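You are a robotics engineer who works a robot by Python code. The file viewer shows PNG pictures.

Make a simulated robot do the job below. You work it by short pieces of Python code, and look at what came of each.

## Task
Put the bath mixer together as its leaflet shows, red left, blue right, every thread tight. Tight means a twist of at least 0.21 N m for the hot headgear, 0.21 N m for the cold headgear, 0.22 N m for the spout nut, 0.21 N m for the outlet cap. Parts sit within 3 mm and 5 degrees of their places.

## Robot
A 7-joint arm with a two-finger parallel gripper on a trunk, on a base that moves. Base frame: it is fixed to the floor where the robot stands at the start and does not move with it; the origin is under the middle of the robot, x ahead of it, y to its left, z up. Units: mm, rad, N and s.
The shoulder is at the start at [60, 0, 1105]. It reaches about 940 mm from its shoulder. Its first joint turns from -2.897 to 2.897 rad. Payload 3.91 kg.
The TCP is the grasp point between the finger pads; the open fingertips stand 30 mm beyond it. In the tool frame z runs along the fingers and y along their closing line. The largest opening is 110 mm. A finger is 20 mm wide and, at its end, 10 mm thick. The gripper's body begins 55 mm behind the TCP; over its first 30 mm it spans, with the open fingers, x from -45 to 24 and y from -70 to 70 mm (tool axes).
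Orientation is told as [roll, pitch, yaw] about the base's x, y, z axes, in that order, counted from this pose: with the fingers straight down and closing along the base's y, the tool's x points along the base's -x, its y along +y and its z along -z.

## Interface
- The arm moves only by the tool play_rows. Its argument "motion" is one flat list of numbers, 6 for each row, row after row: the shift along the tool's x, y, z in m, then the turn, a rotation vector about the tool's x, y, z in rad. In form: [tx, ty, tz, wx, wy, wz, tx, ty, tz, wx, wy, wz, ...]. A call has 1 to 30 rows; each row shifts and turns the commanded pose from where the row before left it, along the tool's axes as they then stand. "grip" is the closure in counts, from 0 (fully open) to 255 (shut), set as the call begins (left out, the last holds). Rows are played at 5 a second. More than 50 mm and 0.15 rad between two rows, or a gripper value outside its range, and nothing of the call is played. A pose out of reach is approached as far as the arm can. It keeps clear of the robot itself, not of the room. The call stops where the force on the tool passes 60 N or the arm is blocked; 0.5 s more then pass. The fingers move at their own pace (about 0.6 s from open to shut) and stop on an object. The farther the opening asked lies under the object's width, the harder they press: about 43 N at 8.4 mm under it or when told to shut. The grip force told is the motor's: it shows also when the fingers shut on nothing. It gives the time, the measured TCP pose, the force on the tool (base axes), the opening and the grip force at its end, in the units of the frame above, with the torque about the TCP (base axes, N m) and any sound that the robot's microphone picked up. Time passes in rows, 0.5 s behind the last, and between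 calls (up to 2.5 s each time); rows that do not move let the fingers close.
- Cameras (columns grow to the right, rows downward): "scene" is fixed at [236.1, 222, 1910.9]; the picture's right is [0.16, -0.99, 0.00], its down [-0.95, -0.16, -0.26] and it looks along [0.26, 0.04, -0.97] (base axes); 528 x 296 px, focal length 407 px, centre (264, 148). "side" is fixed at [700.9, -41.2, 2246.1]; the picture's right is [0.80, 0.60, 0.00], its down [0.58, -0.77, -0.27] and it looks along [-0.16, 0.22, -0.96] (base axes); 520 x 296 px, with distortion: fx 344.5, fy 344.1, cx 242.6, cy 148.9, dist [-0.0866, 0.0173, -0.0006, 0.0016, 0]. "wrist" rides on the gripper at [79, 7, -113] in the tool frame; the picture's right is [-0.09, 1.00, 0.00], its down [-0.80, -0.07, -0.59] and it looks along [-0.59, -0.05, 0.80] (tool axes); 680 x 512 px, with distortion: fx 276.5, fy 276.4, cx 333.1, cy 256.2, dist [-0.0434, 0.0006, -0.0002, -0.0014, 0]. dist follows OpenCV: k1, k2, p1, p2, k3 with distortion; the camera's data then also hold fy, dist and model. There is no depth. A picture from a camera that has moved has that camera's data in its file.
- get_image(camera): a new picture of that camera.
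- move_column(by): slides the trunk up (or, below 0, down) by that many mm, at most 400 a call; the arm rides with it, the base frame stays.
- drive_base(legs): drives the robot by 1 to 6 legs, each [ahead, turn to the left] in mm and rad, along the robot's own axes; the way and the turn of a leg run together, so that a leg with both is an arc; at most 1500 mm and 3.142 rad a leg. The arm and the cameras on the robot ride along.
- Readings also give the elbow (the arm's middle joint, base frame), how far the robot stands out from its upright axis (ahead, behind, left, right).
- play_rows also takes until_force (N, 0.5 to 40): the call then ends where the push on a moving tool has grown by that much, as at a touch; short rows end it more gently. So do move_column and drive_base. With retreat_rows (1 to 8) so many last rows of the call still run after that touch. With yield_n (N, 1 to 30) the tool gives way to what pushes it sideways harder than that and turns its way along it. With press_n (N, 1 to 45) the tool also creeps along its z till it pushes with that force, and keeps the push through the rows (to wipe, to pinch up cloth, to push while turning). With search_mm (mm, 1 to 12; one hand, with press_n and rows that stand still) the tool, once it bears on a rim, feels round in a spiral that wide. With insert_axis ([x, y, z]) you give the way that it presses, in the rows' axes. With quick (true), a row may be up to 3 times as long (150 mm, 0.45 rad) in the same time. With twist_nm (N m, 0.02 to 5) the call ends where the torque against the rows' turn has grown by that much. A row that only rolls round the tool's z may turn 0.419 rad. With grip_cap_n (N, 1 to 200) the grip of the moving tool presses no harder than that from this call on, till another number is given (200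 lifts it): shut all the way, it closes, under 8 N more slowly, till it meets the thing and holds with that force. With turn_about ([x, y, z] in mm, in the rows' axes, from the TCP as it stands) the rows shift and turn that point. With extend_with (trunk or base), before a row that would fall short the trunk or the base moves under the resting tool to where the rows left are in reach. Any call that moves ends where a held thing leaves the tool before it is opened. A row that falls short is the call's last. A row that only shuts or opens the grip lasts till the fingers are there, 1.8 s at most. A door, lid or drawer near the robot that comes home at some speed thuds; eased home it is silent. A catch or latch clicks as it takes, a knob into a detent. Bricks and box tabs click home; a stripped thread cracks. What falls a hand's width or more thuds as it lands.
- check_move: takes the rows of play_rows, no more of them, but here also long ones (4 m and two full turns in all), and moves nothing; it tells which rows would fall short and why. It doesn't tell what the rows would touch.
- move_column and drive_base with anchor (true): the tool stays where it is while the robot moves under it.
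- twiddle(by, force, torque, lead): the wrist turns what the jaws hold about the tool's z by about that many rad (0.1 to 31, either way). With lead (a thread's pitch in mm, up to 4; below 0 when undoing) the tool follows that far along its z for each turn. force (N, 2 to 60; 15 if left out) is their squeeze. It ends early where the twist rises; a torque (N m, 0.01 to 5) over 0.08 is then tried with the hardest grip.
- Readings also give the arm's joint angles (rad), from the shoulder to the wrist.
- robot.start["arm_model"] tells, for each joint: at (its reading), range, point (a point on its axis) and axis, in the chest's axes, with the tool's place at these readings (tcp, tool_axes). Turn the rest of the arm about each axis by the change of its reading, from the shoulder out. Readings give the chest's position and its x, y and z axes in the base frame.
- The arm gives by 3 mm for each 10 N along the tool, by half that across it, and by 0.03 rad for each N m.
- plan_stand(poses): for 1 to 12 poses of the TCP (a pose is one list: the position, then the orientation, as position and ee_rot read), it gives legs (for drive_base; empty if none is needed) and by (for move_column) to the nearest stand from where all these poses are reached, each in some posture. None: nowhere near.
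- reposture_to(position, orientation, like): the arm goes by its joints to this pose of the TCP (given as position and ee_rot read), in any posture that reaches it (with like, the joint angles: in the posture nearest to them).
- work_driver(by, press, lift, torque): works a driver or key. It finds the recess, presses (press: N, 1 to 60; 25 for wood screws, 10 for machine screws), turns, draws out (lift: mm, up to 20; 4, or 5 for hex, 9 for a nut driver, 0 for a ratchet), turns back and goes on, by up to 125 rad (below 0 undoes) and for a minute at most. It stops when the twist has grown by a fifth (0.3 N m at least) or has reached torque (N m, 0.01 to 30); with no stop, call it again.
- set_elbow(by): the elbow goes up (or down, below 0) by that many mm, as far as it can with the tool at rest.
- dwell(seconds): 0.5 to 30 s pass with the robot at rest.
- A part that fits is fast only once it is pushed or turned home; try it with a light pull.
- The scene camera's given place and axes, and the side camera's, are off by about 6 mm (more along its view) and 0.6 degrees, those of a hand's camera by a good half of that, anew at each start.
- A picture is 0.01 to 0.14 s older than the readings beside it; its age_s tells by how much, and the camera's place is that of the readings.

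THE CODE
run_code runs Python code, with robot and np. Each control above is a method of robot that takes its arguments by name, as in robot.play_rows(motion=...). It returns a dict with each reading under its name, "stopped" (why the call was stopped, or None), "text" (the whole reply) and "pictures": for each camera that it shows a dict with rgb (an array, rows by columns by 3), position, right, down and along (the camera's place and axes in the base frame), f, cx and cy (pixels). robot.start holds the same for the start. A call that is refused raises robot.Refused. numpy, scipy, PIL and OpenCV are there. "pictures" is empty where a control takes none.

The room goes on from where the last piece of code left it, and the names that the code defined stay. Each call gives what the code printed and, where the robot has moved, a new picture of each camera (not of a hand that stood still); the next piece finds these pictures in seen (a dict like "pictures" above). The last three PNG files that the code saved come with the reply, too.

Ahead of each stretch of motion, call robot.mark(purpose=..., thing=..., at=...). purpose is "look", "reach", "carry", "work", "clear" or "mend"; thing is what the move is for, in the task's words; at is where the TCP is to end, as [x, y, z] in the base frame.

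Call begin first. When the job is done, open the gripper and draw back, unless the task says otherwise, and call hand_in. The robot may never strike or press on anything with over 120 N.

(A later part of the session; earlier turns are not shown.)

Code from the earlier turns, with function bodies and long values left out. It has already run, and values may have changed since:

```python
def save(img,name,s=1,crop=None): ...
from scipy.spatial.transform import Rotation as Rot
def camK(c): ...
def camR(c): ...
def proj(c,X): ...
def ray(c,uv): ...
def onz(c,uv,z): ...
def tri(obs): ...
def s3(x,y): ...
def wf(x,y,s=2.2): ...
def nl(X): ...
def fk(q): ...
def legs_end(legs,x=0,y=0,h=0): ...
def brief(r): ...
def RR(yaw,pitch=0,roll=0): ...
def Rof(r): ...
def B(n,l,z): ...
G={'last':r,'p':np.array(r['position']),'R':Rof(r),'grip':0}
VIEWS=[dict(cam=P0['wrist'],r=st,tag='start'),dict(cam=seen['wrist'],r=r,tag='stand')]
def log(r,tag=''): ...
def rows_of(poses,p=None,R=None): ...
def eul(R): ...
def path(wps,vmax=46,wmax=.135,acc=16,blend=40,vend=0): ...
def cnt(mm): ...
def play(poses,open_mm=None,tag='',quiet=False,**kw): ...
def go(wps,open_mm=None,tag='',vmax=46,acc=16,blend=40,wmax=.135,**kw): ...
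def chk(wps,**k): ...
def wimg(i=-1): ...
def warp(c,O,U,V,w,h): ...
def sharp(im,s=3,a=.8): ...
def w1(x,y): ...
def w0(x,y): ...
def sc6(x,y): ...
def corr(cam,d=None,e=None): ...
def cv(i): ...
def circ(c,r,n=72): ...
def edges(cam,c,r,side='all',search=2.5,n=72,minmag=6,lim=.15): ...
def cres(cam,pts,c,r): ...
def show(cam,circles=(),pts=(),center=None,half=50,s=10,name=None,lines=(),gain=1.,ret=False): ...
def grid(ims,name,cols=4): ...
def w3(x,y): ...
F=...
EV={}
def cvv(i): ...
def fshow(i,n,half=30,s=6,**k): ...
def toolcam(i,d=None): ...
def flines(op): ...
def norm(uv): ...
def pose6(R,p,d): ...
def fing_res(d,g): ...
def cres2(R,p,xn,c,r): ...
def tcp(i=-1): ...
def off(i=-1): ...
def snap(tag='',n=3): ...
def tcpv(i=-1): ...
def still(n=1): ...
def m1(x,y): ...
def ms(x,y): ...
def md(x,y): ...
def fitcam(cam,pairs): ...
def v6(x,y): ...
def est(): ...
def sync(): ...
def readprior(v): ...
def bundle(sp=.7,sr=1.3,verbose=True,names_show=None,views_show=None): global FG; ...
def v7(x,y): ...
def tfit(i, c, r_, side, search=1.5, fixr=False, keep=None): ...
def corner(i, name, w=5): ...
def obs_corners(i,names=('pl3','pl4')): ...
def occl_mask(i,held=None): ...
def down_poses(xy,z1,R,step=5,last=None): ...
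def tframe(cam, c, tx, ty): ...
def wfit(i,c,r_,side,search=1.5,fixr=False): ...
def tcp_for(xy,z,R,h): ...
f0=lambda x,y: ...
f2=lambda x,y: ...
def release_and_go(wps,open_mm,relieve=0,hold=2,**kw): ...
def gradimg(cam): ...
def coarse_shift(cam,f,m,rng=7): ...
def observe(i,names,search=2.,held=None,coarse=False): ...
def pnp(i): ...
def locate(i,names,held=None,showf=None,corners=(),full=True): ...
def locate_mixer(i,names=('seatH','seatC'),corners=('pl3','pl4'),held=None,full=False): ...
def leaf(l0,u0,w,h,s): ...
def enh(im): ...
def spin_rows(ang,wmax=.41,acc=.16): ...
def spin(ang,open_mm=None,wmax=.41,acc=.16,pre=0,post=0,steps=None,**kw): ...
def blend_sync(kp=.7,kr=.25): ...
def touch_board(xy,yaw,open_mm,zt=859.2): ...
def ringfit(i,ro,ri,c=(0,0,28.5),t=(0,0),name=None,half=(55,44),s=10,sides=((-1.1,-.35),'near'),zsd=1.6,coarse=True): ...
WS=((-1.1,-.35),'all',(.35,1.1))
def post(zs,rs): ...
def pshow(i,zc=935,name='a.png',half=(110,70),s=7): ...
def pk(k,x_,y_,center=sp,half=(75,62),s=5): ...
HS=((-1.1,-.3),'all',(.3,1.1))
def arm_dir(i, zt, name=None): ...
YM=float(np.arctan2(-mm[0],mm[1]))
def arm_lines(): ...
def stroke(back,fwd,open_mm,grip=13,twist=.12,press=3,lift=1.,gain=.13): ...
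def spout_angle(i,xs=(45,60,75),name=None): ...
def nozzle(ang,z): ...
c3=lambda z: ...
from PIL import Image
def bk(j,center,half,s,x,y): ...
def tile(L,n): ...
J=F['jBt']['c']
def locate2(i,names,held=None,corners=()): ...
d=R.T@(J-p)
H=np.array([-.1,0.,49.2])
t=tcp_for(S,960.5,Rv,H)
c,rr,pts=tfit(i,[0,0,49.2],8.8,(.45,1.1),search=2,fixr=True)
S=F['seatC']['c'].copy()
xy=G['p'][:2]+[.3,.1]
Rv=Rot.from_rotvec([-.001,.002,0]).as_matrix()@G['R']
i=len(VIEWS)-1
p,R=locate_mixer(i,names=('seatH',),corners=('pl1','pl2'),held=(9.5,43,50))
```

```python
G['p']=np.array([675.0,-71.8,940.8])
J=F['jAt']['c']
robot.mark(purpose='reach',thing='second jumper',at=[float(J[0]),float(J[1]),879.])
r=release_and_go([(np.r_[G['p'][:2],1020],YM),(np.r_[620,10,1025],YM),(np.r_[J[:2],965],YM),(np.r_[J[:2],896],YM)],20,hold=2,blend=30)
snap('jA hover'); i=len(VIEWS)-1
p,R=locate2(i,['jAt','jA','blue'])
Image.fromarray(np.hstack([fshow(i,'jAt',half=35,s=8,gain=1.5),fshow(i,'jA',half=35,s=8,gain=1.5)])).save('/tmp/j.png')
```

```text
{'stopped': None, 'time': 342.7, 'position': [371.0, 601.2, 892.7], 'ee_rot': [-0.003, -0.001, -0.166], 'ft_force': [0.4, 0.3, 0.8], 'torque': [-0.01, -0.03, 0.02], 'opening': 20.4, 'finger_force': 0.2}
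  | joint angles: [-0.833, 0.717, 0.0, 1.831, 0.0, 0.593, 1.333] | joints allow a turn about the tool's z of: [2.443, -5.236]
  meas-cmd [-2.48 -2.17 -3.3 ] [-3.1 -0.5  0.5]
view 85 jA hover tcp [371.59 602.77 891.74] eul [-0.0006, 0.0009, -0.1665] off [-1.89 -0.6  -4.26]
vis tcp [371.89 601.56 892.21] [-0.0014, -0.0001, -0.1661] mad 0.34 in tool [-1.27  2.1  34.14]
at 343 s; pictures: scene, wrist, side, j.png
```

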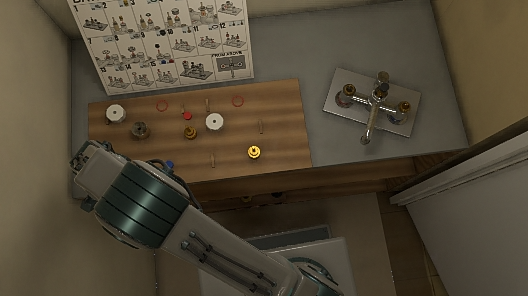

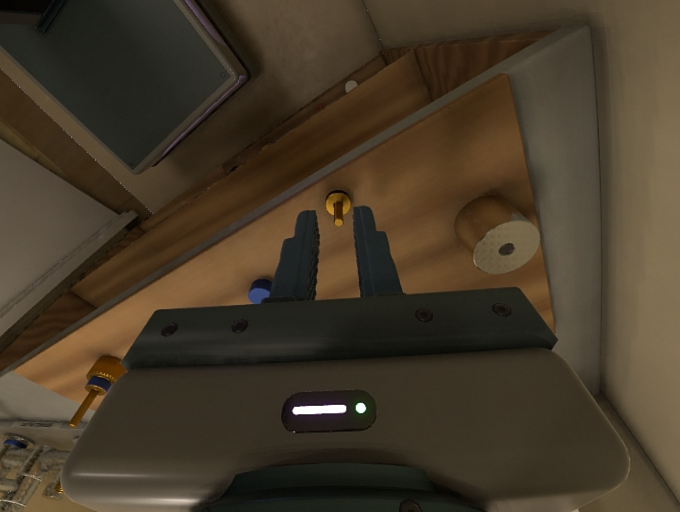

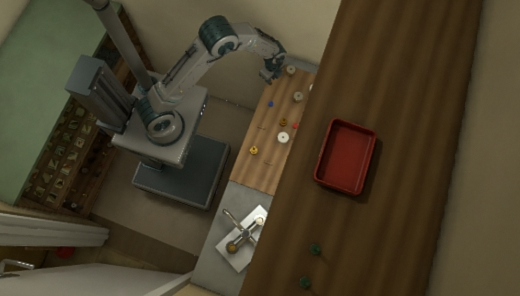

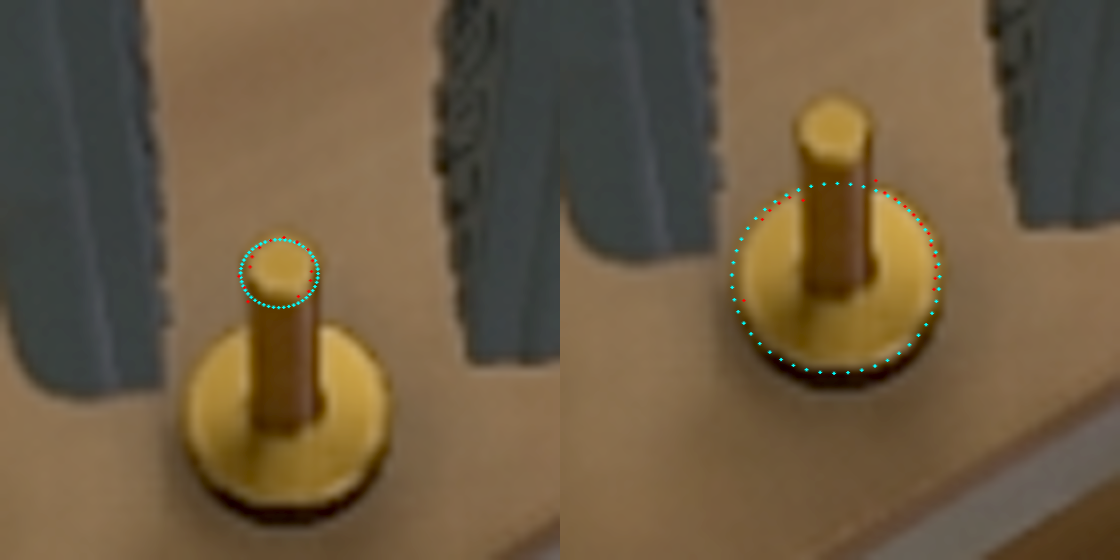

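```python
G['p']=G['p']+.8*(p-G['p'])
r=go([(np.r_[J[:2],878.3],YM)],open_mm=16,blend=5)
snap('jA grasp'); i=len(VIEWS)-1
p,R=locate2(i,['jAt','jA','blue'])
d=R.T@(J-p)
if abs(d[1])<1.1:
    r=robot.play_rows(motion=[0.]*6,grip=255,grip_cap_n=12); log(r); brief(r)
    snap('jA shut'); i=len(VIEWS)-1
Image.fromarray(np.hstack([fshow(i,'jAt',half=35,s=8,gain=1.5),fshow(i,'jA',half=35,s=8,gain=1.5)])).save('/tmp/j.png')
```

```text
{'stopped': None, 'time': 343.8, 'position': [373.9, 604.1, 879.3], 'ee_rot': [-0.004, -0.001, -0.166], 'ft_force': [-0.4, 0.0, 0.2], 'torque': [-0.01, -0.02, 0.02], 'opening': 20.4, 'finger_force': 0.0}
  | joint angles: [-0.833, 0.75, -0.002, 1.817, 0.0, 0.578, 1.33] | joints allow a turn about the tool's z of: [2.443, -5.236]
  meas-cmd [0.42 0.73 1.  ] [-4.1 -0.3  0.5]
view 86 jA grasp tcp [373.67 604.25 879.1 ] eul [-0.0044, 0.0004, -0.1664] off [0.19 0.88 0.8 ]
vis tcp [373.5  604.44 879.34] [-0.0043, -0.0001, -0.1662] mad 0.3 in tool [-0.16 -0.97 21.28]
{'stopped': None, 'time': 345.6, 'position': [374.4, 604.2, 879.7], 'ee_rot': [-0.004, -0.003, -0.166], 'ft_force': [0.3, -0.1, -0.1], 'torque': [-0.02, -0.01, -0.01], 'opening': 5.1, 'finger_force': 15.0}
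  | mean force: [0.01, -0.07, 0.05] | joint angles: [-0.833, 0.75, -0.002, 1.815, 0.0, 0.579, 1.33] | joints allow a turn about the tool's z of: [2.443, -5.236]
view 87 jA shut tcp [374.24 604.29 879.56] eul [-0.0049, -0.0003, -0.1662] off [0.76 0.92 1.26]
at 346 s; pictures: scene, wrist, side, j.png
```

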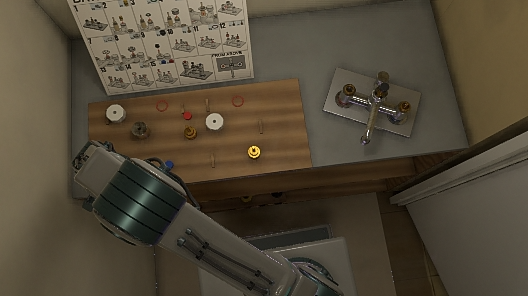

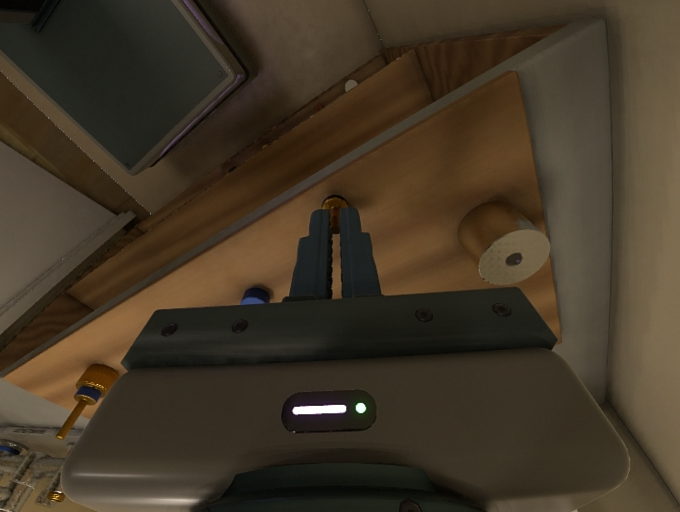

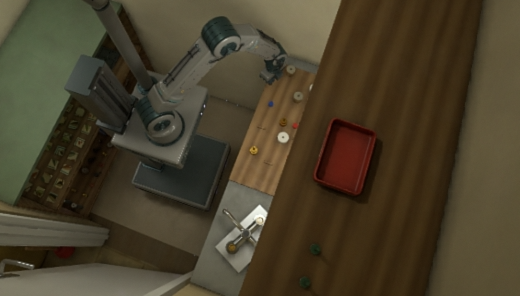

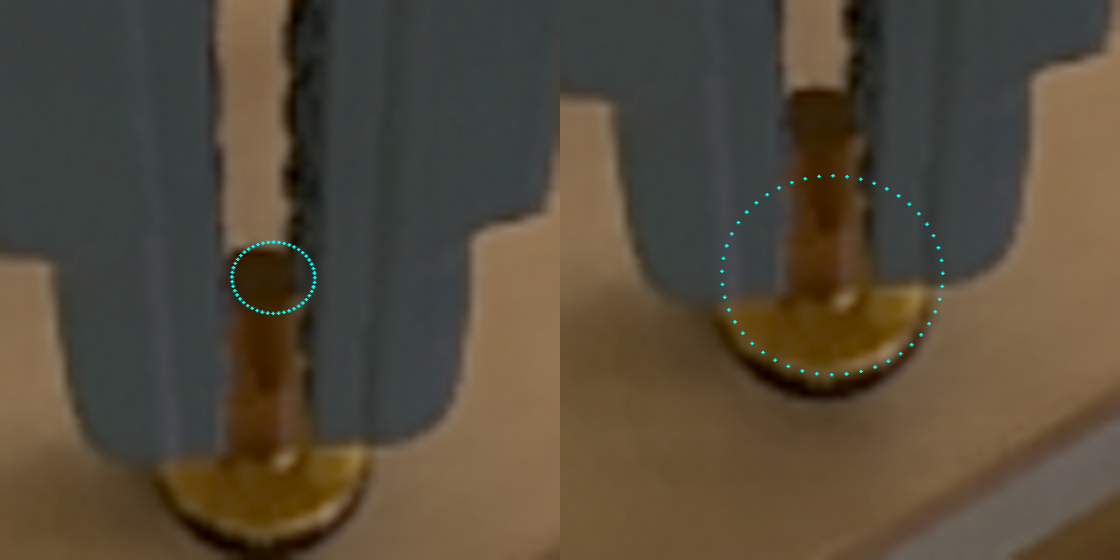

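```python
H=np.array([.3,0.,50.3])
S=F['seatH']['c'].copy()
robot.mark(purpose='carry',thing='second jumper, into the hot seat',at=[float(S[0]),float(S[1]),941.5])
Rv=RR(YM); t=tcp_for(S,961.5,Rv,H)
r=go([(np.r_[G['p'][:2],985],YM),(np.r_[t[:2],1005],YM),(t,YM)],blend=35)
snap('jA over'); i=len(VIEWS)-1
p,R=locate_mixer(i,names=('seatH','seatC'),corners=('pl1','pl2'),held=(9.5,43,51))
c,rr,pts=tfit(i,[0,0,50.3],8.8,(.45,1.1),search=2,fixr=True); print(c,rr)
print('bottom',p+R@H,'seat',F['seatH']['c'])
S=F['seatH']['c'].copy()
a=show(cvv(i),[(S,9.75),(S,12.2),(p+R@H,8.8),(p+R@(H-[0,0,5.3]),8.8),(S-[0,0,8],17.5)],center=S,half=35,s=10,gain=1.6)
SC_=F['seatC']['c']
b=show(cvv(i),[(SC_,9.75),(SC_+[0,0,13.2],3)],center=SC_,half=35,s=10,gain=1.6)
Image.fromarray(np.hstack([a,b])).save('/tmp/k.png')
```

```text
{'stopped': None, 'time': 349.8, 'position': [701.0, 76.2, 963.2], 'ee_rot': [-0.004, -0.001, -0.166], 'ft_force': [0.0, -1.3, 0.1], 'torque': [-0.03, 0.0, -0.02], 'opening': 5.1, 'finger_force': 14.6}
  | joint angles: [0.339, 0.641, -0.148, 1.717, 0.12, 0.792, -0.042] | joints allow a turn about the tool's z of: [3.665, -3.84]
  meas-cmd [1.28 0.17 1.7 ] [-4.1 -0.3  0.5]
view 88 jA over tcp [700.75  77.83 963.47] eul [-0.0036, -0.0019, -0.166] off [1.03 1.8  1.97]
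vis tcp [700.26  76.7  962.88] [-0.0038, -0.0013, -0.1657] EV [-1.21 -0.43  0.37 -0.59  0.04  0.33] mad 0.16 {'seatH': [1.0, 0.5], 'seatC': [1.0, 0.5]}
[-1.39 -0.06 50.3 ] 8.801544998060056
bottom [700.    76.55 912.58] seat [699.43  76.08 907.02]
at 350 s; pictures: scene, wrist, side, k.png
```

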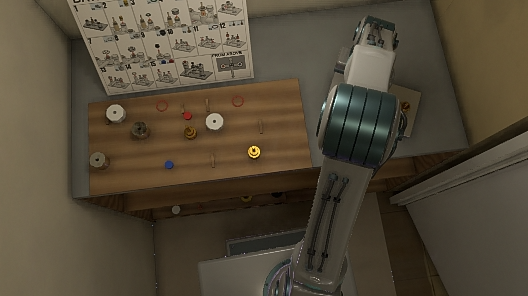

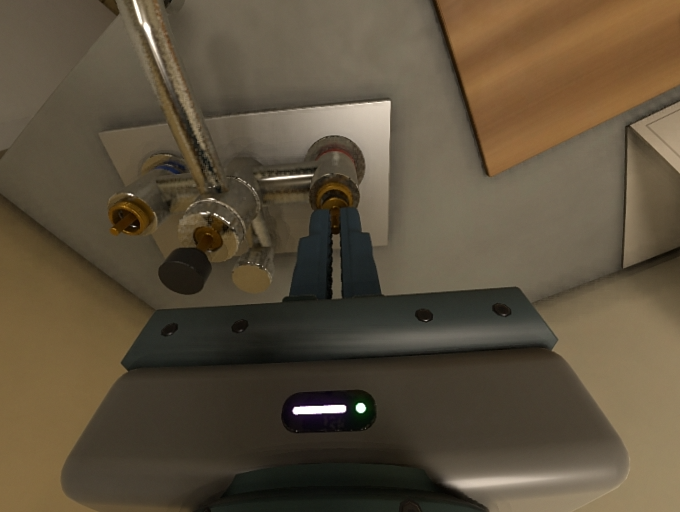

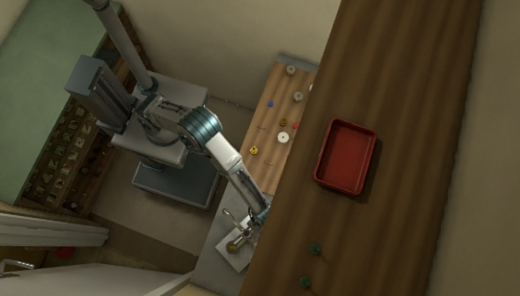

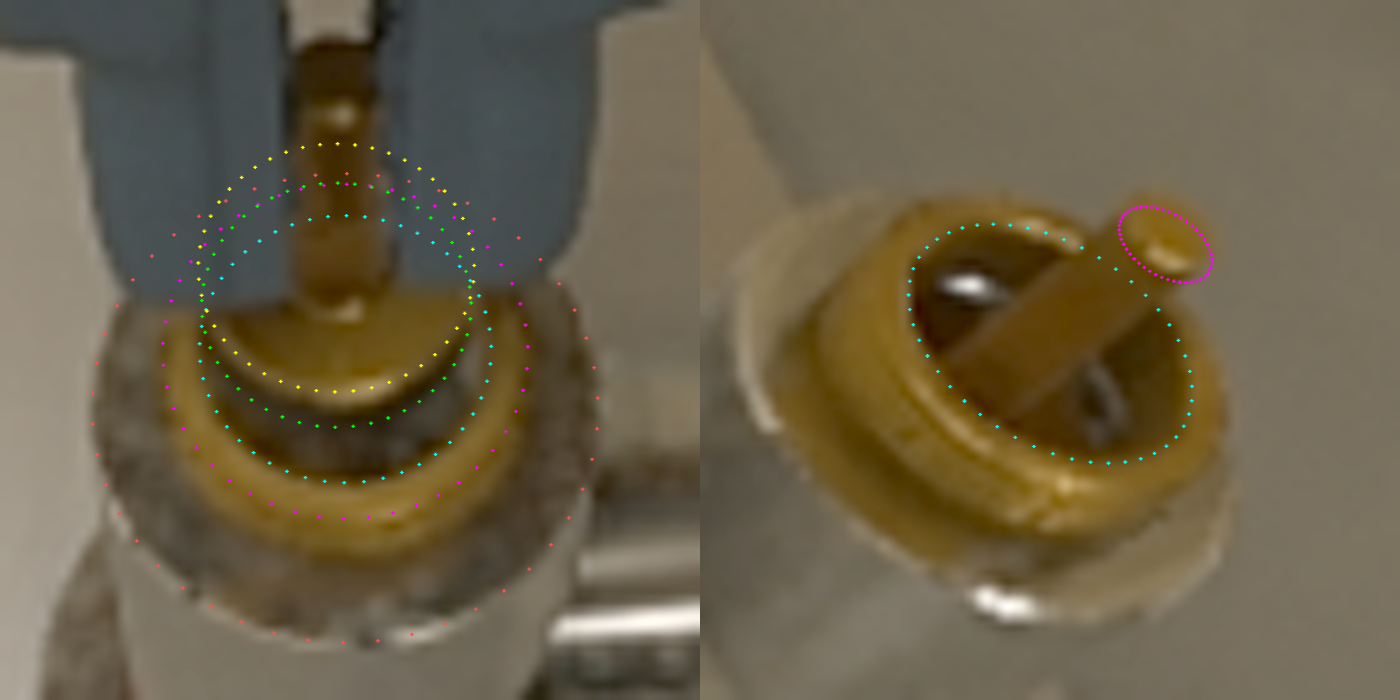

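```python
xy=G['p'][:2]+[-.2,-.3]
Rv=Rot.from_rotvec([.002,0,0]).as_matrix()@G['R']
r=play(down_poses(xy,934,Rv,step=4),until_force=3)
snap('jA down'); i=len(VIEWS)-1
p,R=locate_mixer(i,names=('seatC',),corners=('pl1','pl2'),held=(9.5,43,50))
print('bottom',p+R@H)
a=show(cvv(i),[(S,9.75),(S,12.2),(S-[0,0,8],17.5)],center=S,half=35,s=12,gain=1.6,name='/tmp/k.png')
print(WS,HS)
```

```text
{'stopped': "stopped in row 7: the force on the tool changed by as much as was asked; the commanded pose now lies on the row's line, as far along as the tool got", 'time': 351.9, 'position': [701.9, 76.1, 941.1], 'ee_rot': [-0.004, -0.003, -0.166], 'ft_force': [1.4, -1.5, 1.0], 'torque': [0.0, -0.04, 0.01], 'opening': 5.1, 'finger_force': 14.1}
  | joint angles: [0.342, 0.679, -0.141, 1.724, 0.126, 0.747, -0.045] | joints allow a turn about the tool's z of: [3.665, -3.84] | stopped in row 7: the force on the tool changed by as much as was asked; the commanded pose now lies on the row's line, as far along as the tool got
  meas-cmd [2.38 0.37 7.1 ] [-6.4 -2.3  0.5]
view 89 jA down tcp [700.67  75.23 941.82] eul [-0.0047, -0.0024, -0.1669] off [ 1.14 -0.5   7.82]
vis tcp [700.81  76.77 941.29] [-0.0036, -0.0024, -0.166] EV [ 1.34 -0.5   0.28 -0.06 -1.37  0.02] mad 0.25 {'seatC': [-1.5, 1.0]}
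bottom [700.61  76.62 890.99]
((-1.1, -0.35), 'all', (0.35, 1.1)) ((-1.1, -0.3), 'all', (0.3, 1.1))
at 352 s; pictures: scene, wrist, side, k.png
```

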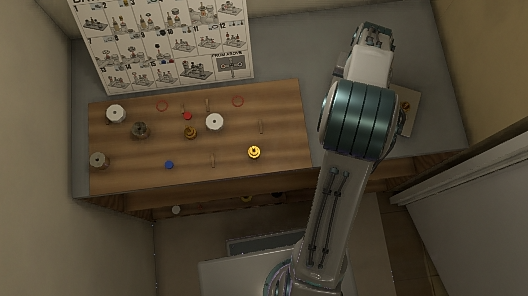

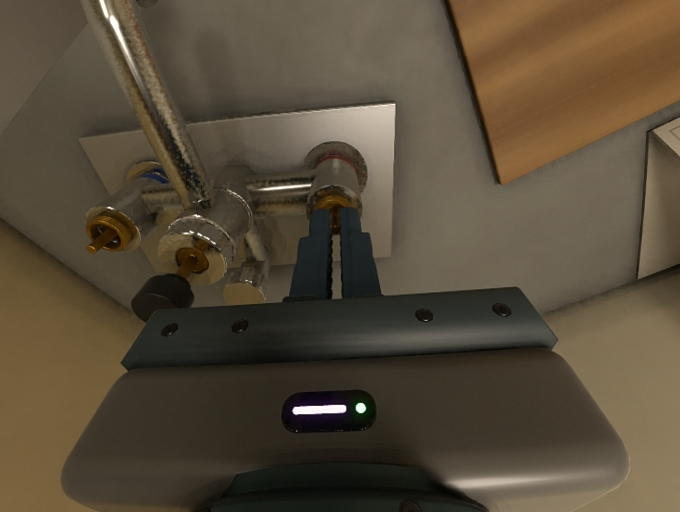

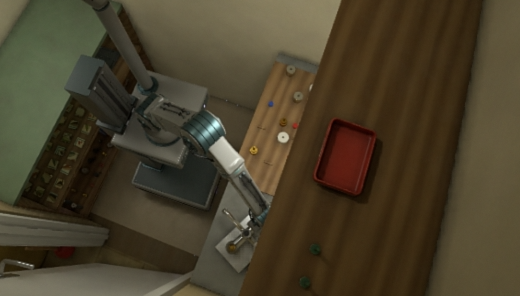

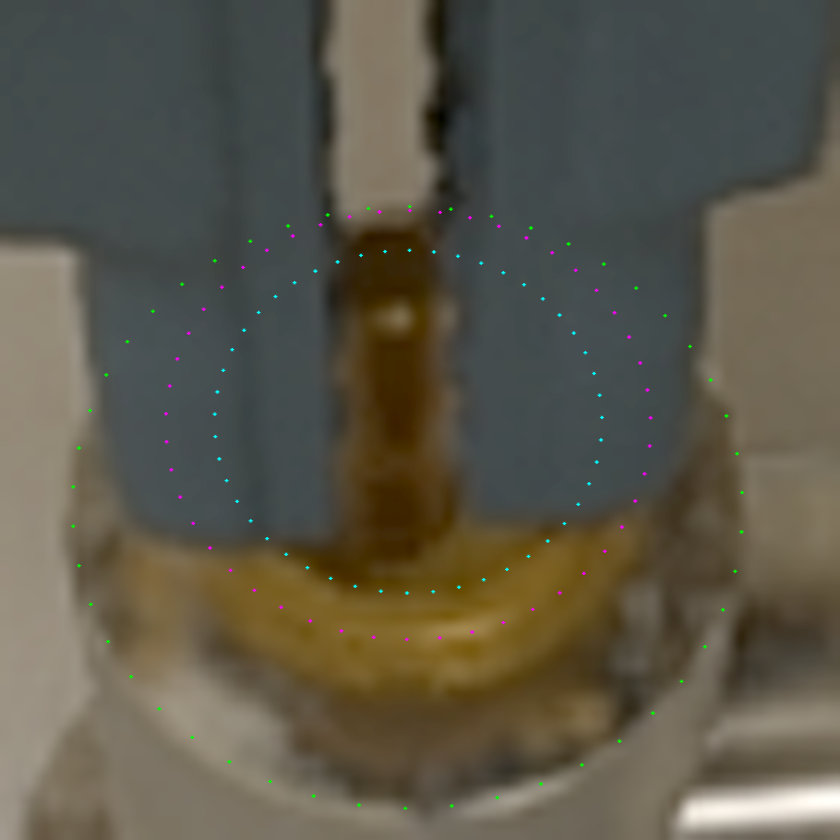

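```python
G['p']=np.array([700.6,76.5,941.2])
J=F['ringB']['c']
robot.mark(purpose='reach',thing='first red fibre ring',at=[float(J[0]),float(J[1]),859.])
pre=[(G['p'].copy(),G['R'].copy())]*2
r=release_and_go([(np.r_[G['p'][:2],975],YM),(np.r_[J[:2],945],YM),(np.r_[J[:2],884],YM)],44,hold=2,blend=20)
snap('ringB hover'); i=len(VIEWS)-1
p,R=locate(i,['ringB','red','blue'],showf=['ringB'])
fshow(i,'ringB',half=45,s=9,gain=1.3,name='/tmp/j.png');
```

```text
{'stopped': None, 'time': 355.2, 'position': [648.7, 375.0, 882.8], 'ee_rot': [-0.004, -0.001, -0.166], 'ft_force': [0.3, 0.7, -0.1], 'torque': [0.02, -0.03, 0.0], 'opening': 44.0, 'finger_force': 0.0}
  | joint angles: [-0.211, 0.787, -0.112, 1.728, 0.129, 0.635, 0.529] | joints allow a turn about the tool's z of: [3.142, -4.363]
  meas-cmd [ 1.08  3.37 -1.2 ] [-4.1 -0.3  0.5]
view 90 ringB hover tcp [648.35 374.18 881.76] eul [-0.0046, -0.0003, -0.1667] off [ 0.73  2.55 -2.24]
vis tcp [648.4  374.26 882.2 ] [-0.0053, -0.0009, -0.1659] EV [ 0.09  0.2  -0.33  0.62 -0.03  1.06] mad 0.31 {'ringB': [0.5, -1.0], 'red': [0.5, 0.5]}
  ringB [647.59 371.61 830.98] [17.17 12.8 ] +- [0.22 0.17 0.37] in tool [ 0.41 -2.48 51.23]
at 355 s; pictures: scene, wrist, side, j.png
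```

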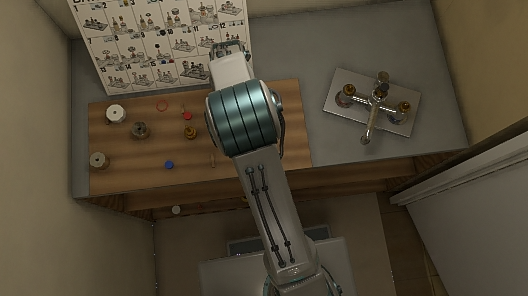

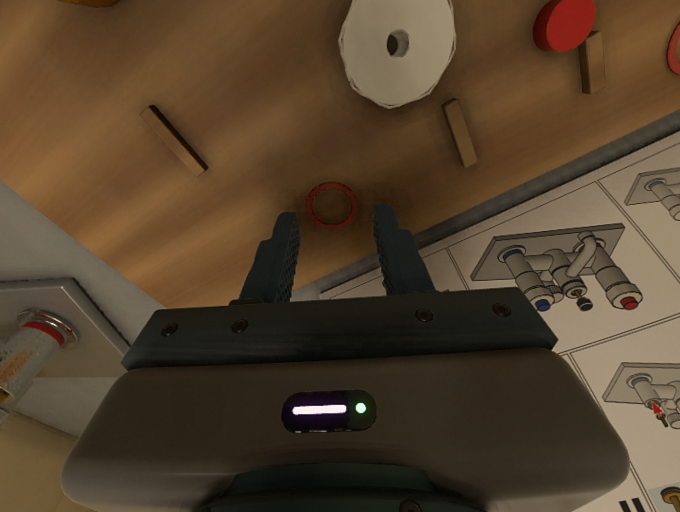

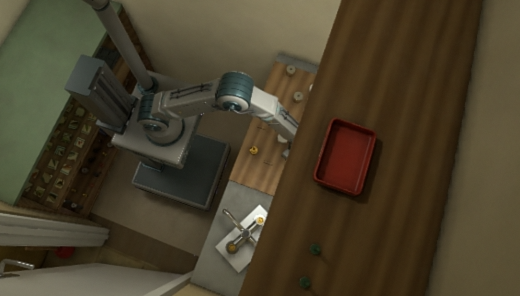

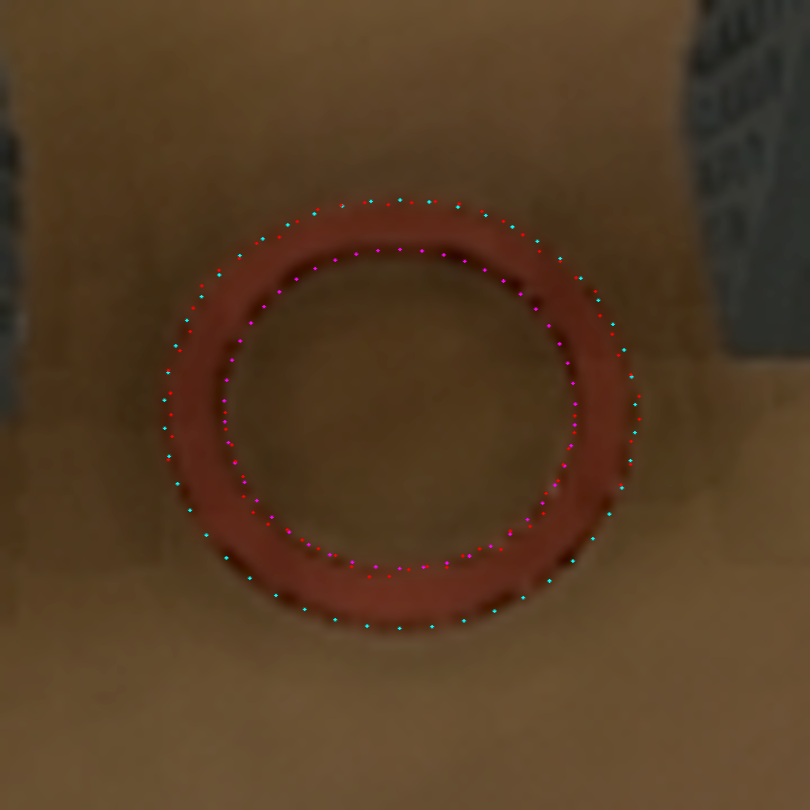

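```python
G['p']=G['p']+.8*(p-G['p'])
G['R']=Rot.from_rotvec([-.0035,-.0005,0]).as_matrix()@G['R']
J=F['ringB']['c']
r=touch_board(J[:2]+1.2*np.array([np.cos(YM),np.sin(YM)]),YM,40)
snap('ringB touch'); i=len(VIEWS)-1
p,R=locate2(i,['ringB','red'])
fshow(i,'ringB',half=45,s=9,gain=1.3,name='/tmp/j.png');
```

```text
{'stopped': "stopped in row 11: the force on the tool changed by as much as was asked; the commanded pose now lies on the row's line, as far along as the tool got", 'time': 357.9, 'position': [648.9, 368.9, 860.5], 'ee_rot': [0.006, 0.001, -0.163], 'ft_force': [-0.1, 0.0, 1.6], 'torque': [-0.03, -0.01, 0.0], 'opening': 41.1, 'finger_force': 0.1}
  | joint angles: [-0.19, 0.827, -0.098, 1.73, 0.14, 0.59, 0.508] | joints allow a turn about the tool's z of: [3.142, -4.363] | stopped in row 11: the force on the tool changed by as much as was asked; the commanded pose now lies on the row's line, as far along as the tool got
  meas-cmd [ 0.13 -2.51  6.3 ] [6.1 0.  3.5]
view 91 ringB touch tcp [649.97 371.02 859.21] eul [0.0044, 0.002, -0.1656] off [ 1.2  -0.39 -1.29]
vis tcp [649.22 369.8  859.85] [0.0042, 0.0018, -0.1653] mad 0.32 in tool [ 1.86  1.4  28.88]
at 358 s; pictures: scene, wrist, side, j.png
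```

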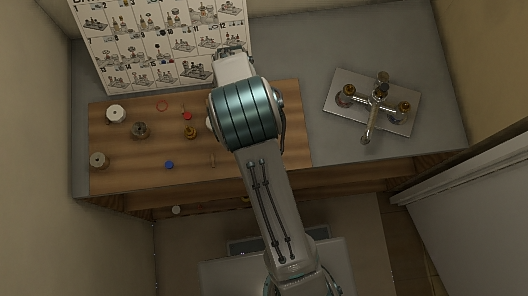

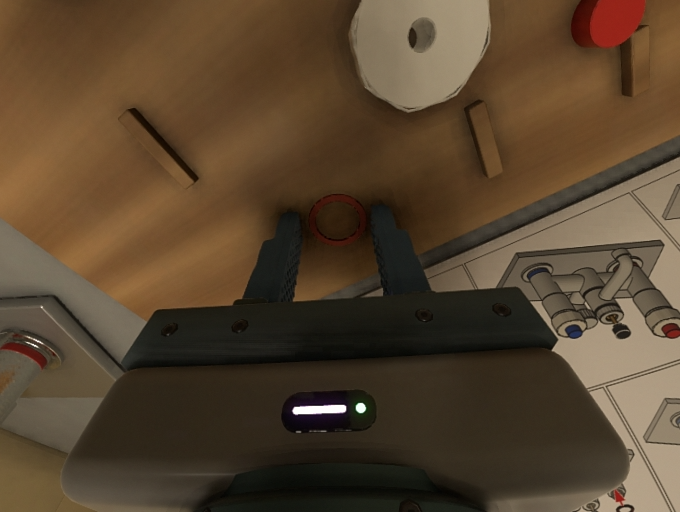

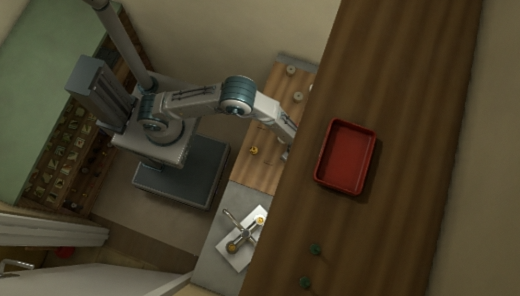

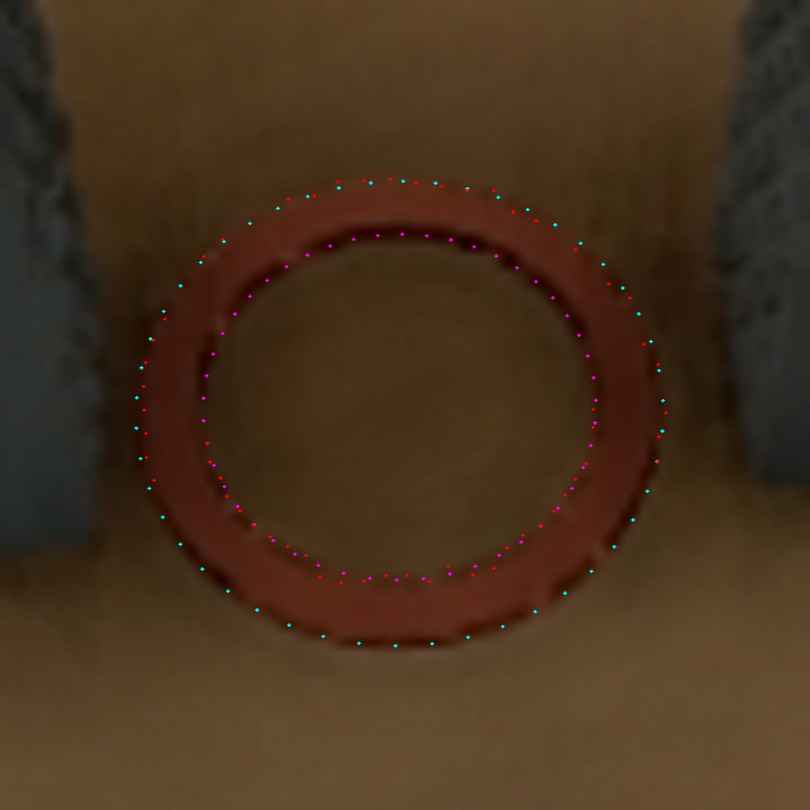

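```python
r=robot.play_rows(motion=[0.]*6,grip=255,grip_cap_n=5); log(r); brief(r)
snap('ringB shut'); i=len(VIEWS)-1
x=ringfit(i,17.15,12.8,c=(0,0,28.7),sides=WS,name='/tmp/j.png')
```

```text
{'stopped': None, 'time': 358.8, 'position': [648.9, 368.9, 860.5], 'ee_rot': [0.004, 0.001, -0.163], 'ft_force': [0.9, 0.2, 0.1], 'torque': [-0.03, -0.04, 0.04], 'opening': 33.4, 'finger_force': 4.9}
  | mean force: [0.21, -0.36, -0.05] | joint angles: [-0.192, 0.827, -0.099, 1.73, 0.138, 0.59, 0.51] | joints allow a turn about the tool's z of: [3.142, -4.363]
view 92 ringB shut tcp [649.97 371.09 859.13] eul [0.0034, 0.0019, -0.1658] off [ 1.2  -0.32 -1.37]
ring c [ 3.61  0.64 27.43] tilt deg [-2.08 -0.04] r [17.14 12.89]
at 359 s; pictures: scene, wrist, side, j.png
```

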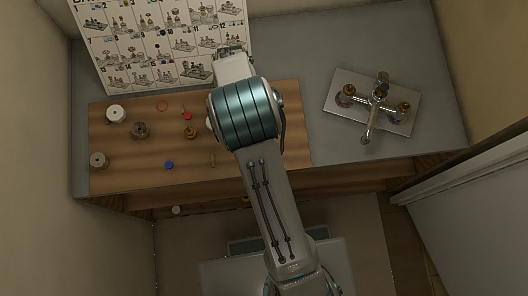

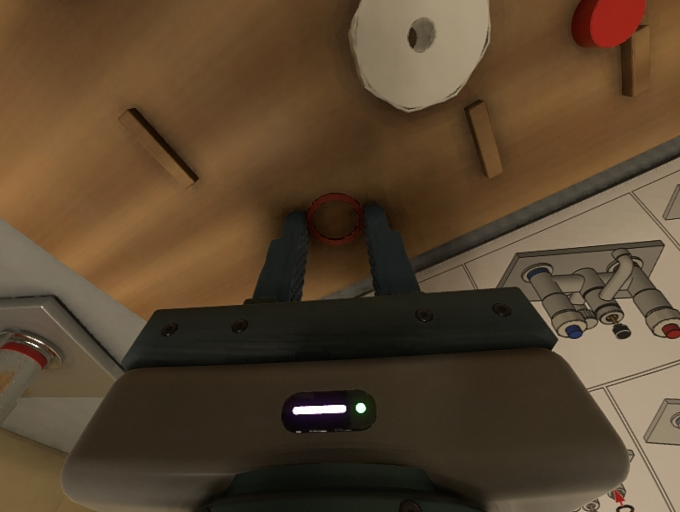

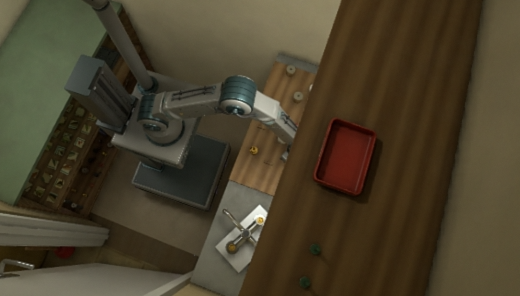

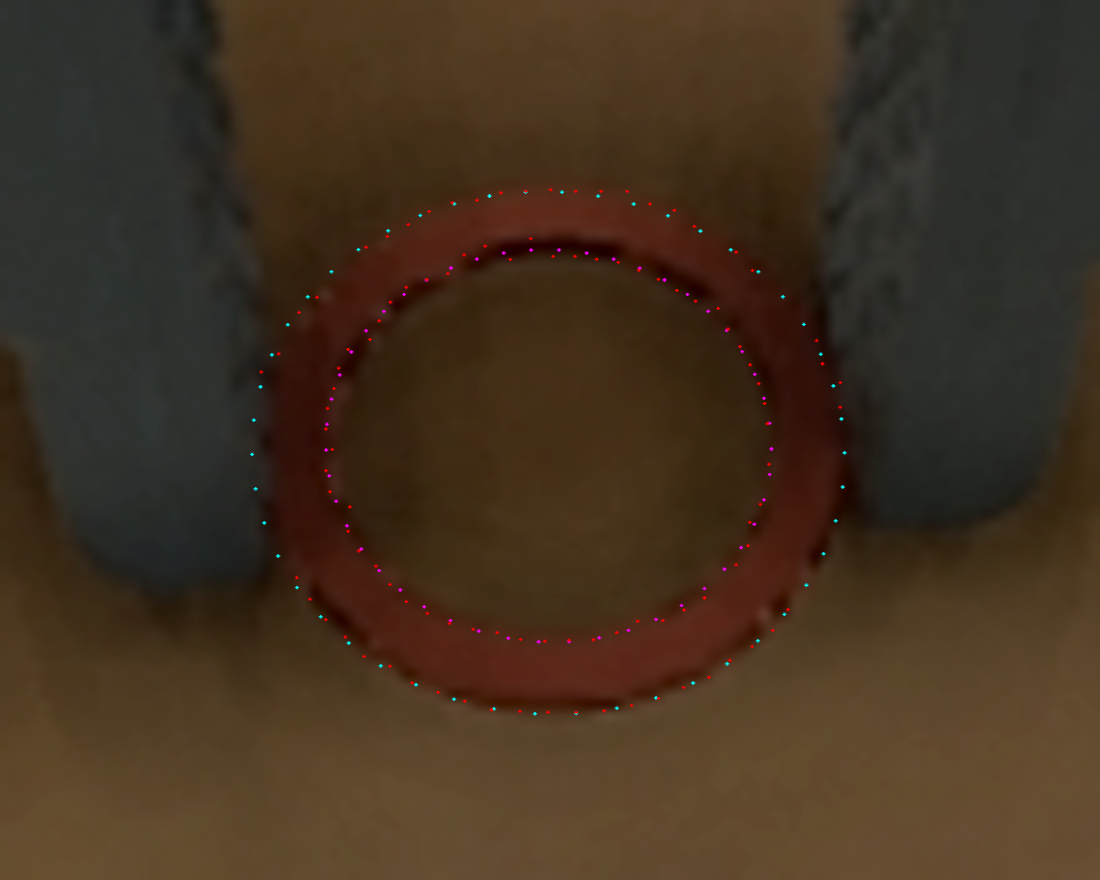

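```python
G['p']=np.array([649.0,370.6,860.0])
H=np.array([2.7,.3,29.5])
S=F['seatC']['c'].copy()
robot.mark(purpose='carry',thing='first red fibre ring, onto the cold seat',at=[float(S[0]),float(S[1]),929.])
Rv=RR(YM); t=tcp_for(S,942,Rv,H)
r=go([(np.r_[G['p'][:2],940],YM),(np.r_[665,90,1025],YM),(np.r_[t[:2],1025],YM),(t,YM)],blend=35,acc=13)
snap('ringB over'); i=len(VIEWS)-1
p,R=locate_mixer(i,names=('seatH',),corners=('pl1','pl2'),held=(18,28,31))
x=ringfit(i,17.15,12.8,c=(2.7,0.3,29.2),sides=WS,zsd=.5)
S=F['seatC']['c'].copy()
print('ring',p+R@x[:3],'seat',S)
a=show(cvv(i),[(S,9.75),(S,12.2),(S-[0,0,8],17.5),(S+[0,0,13.3],3)],center=S,half=(55,44),s=10,gain=1.4)
Image.fromarray(np.vstack([G['im'],a])).save('/tmp/k.png')
```

```text
{'stopped': None, 'time': 362.7, 'position': [679.0, -73.2, 939.6], 'ee_rot': [0.004, 0.001, -0.163], 'ft_force': [-1.0, -0.6, 0.7], 'torque': [-0.01, -0.02, -0.01], 'opening': 33.4, 'finger_force': 4.8}
  | joint angles: [0.606, 0.719, -0.175, 1.658, 0.168, 0.784, -0.358] | joints allow a turn about the tool's z of: [4.014, -3.491]
  meas-cmd [ 1.88 -1.02 -2.4 ] [4.1 0.3 3.5]
view 93 ringB over tcp [678.27 -73.16 939.32] eul [0.0036, 0.0019, -0.1655] off [ 1.15 -0.98 -2.68]
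vis tcp [678.64 -73.3  939.05] [0.0035, 0.0014, -0.166] EV [ 0.01  0.08  0.45  0.51  0.41 -0.41] mad 0.14 {'seatH': [0.5, -0.5]}
ring c [ 2.94  0.2  28.9 ] tilt deg [ 0.66 -0.17] r [17.17 12.8 ]
ring [675.75 -72.51 910.16] seat [674.51 -71.43 906.97]
at 363 s; pictures: scene, wrist, side, k.png
```

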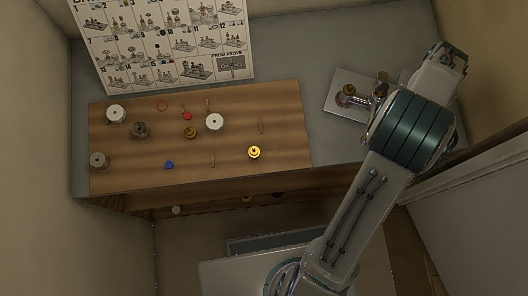

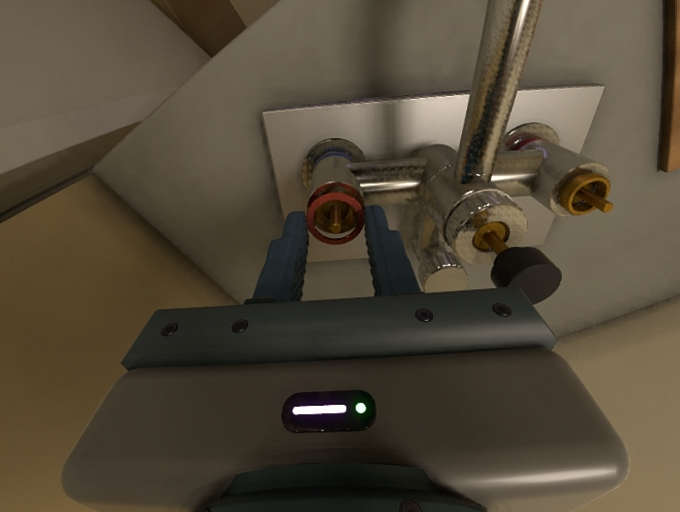

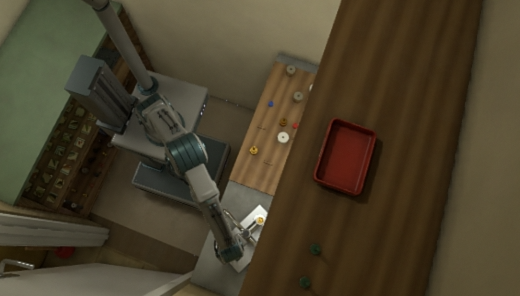

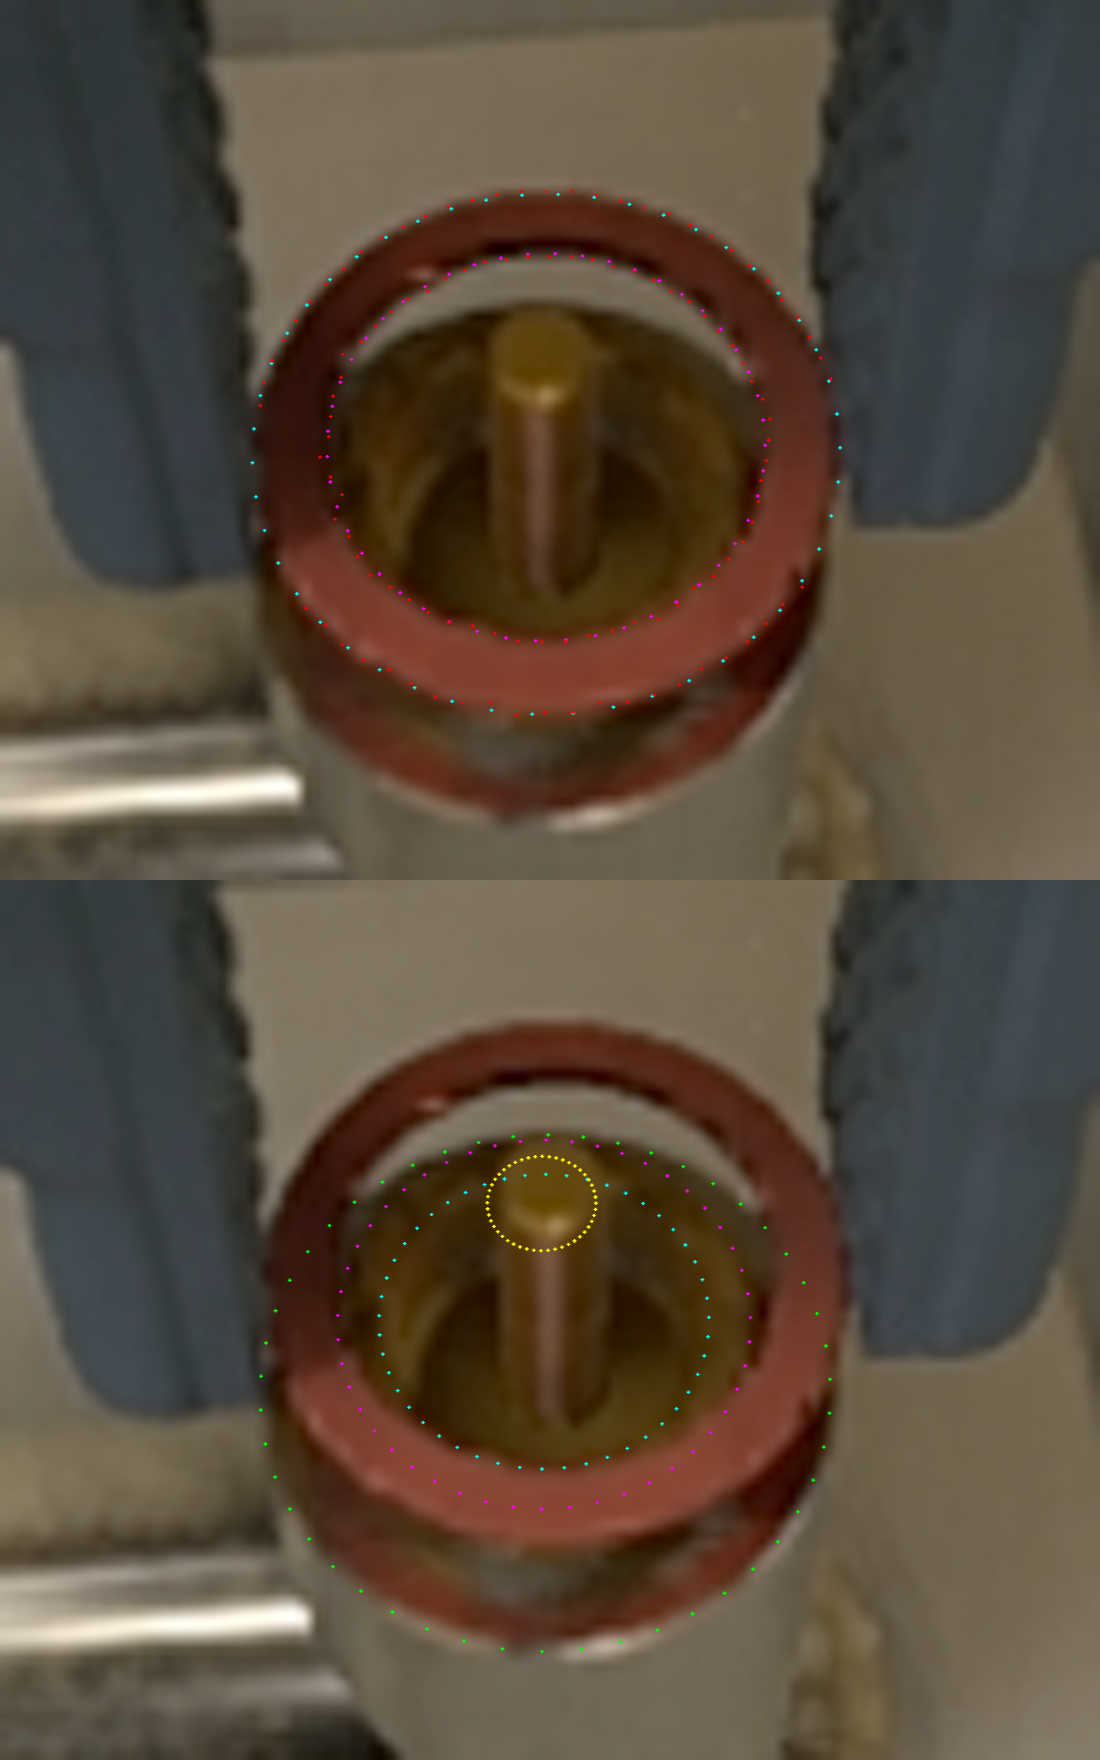

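```python
SCc=np.array([674.55,-71.6])
def ring_check(i,S,names,corners,c0):
    p,R=locate_mixer(i,names=names,corners=corners,held=(18,28,31))
    x=ringfit(i,17.15,12.8,c=c0,sides=WS,zsd=.4,coarse=False)
    w=p+R@x[:3]; print('ring',w,'err',w[:2]-S[:2])
    S3=np.r_[S[:2],907.]
    a=show(cvv(i),[(S3,9.75),(S3,12.2),(S3-[0,0,8],17.5)],center=S3,half=(45,40),s=10,gain=1.5,name='/tmp/k.png')
    return p,R,x,w
w=p+R@x[:3]
d=np.r_[.9*(SCc-w[:2]),-1.2]
r=play([(G['p']+d*.6,G['R']),(G['p']+d,G['R'])])
snap('ringB centred'); i=len(VIEWS)-1
p,R,x,w=ring_check(i,SCc,('seatH',),('pl1','pl2'),(2.85,.2,29.1))
```

```text
{'stopped': None, 'time': 363.1, 'position': [678.1, -73.0, 939.2], 'ee_rot': [0.004, 0.001, -0.163], 'ft_force': [-0.4, 0.3, -0.2], 'torque': [-0.02, -0.01, -0.02], 'opening': 33.4, 'finger_force': 5.1}
  | joint angles: [0.606, 0.717, -0.175, 1.663, 0.168, 0.778, -0.358] | joints allow a turn about the tool's z of: [4.014, -3.491]
  meas-cmd [ 2.06 -1.64 -1.6 ] [4.1 0.3 3.5]
view 94 ringB centred tcp [677.16 -72.31 938.14] eul [0.0015, 0.0006, -0.1667] off [ 1.12 -0.94 -2.66]
vis tcp [677.43 -72.69 938.4 ] [0.0023, 0.0008, -0.1668] EV [-0.38  0.48  0.   -0.28 -0.55 -0.55] mad 0.18 {'seatH': [0.5, -0.5]}
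ring c [ 2.96  0.2  28.93] tilt deg [ 0.98 -0.43] r [17.15 12.86]
ring [674.54 -71.93 909.48] err [-0.01 -0.33]
at 363 s; pictures: scene, wrist, side, k.png
```

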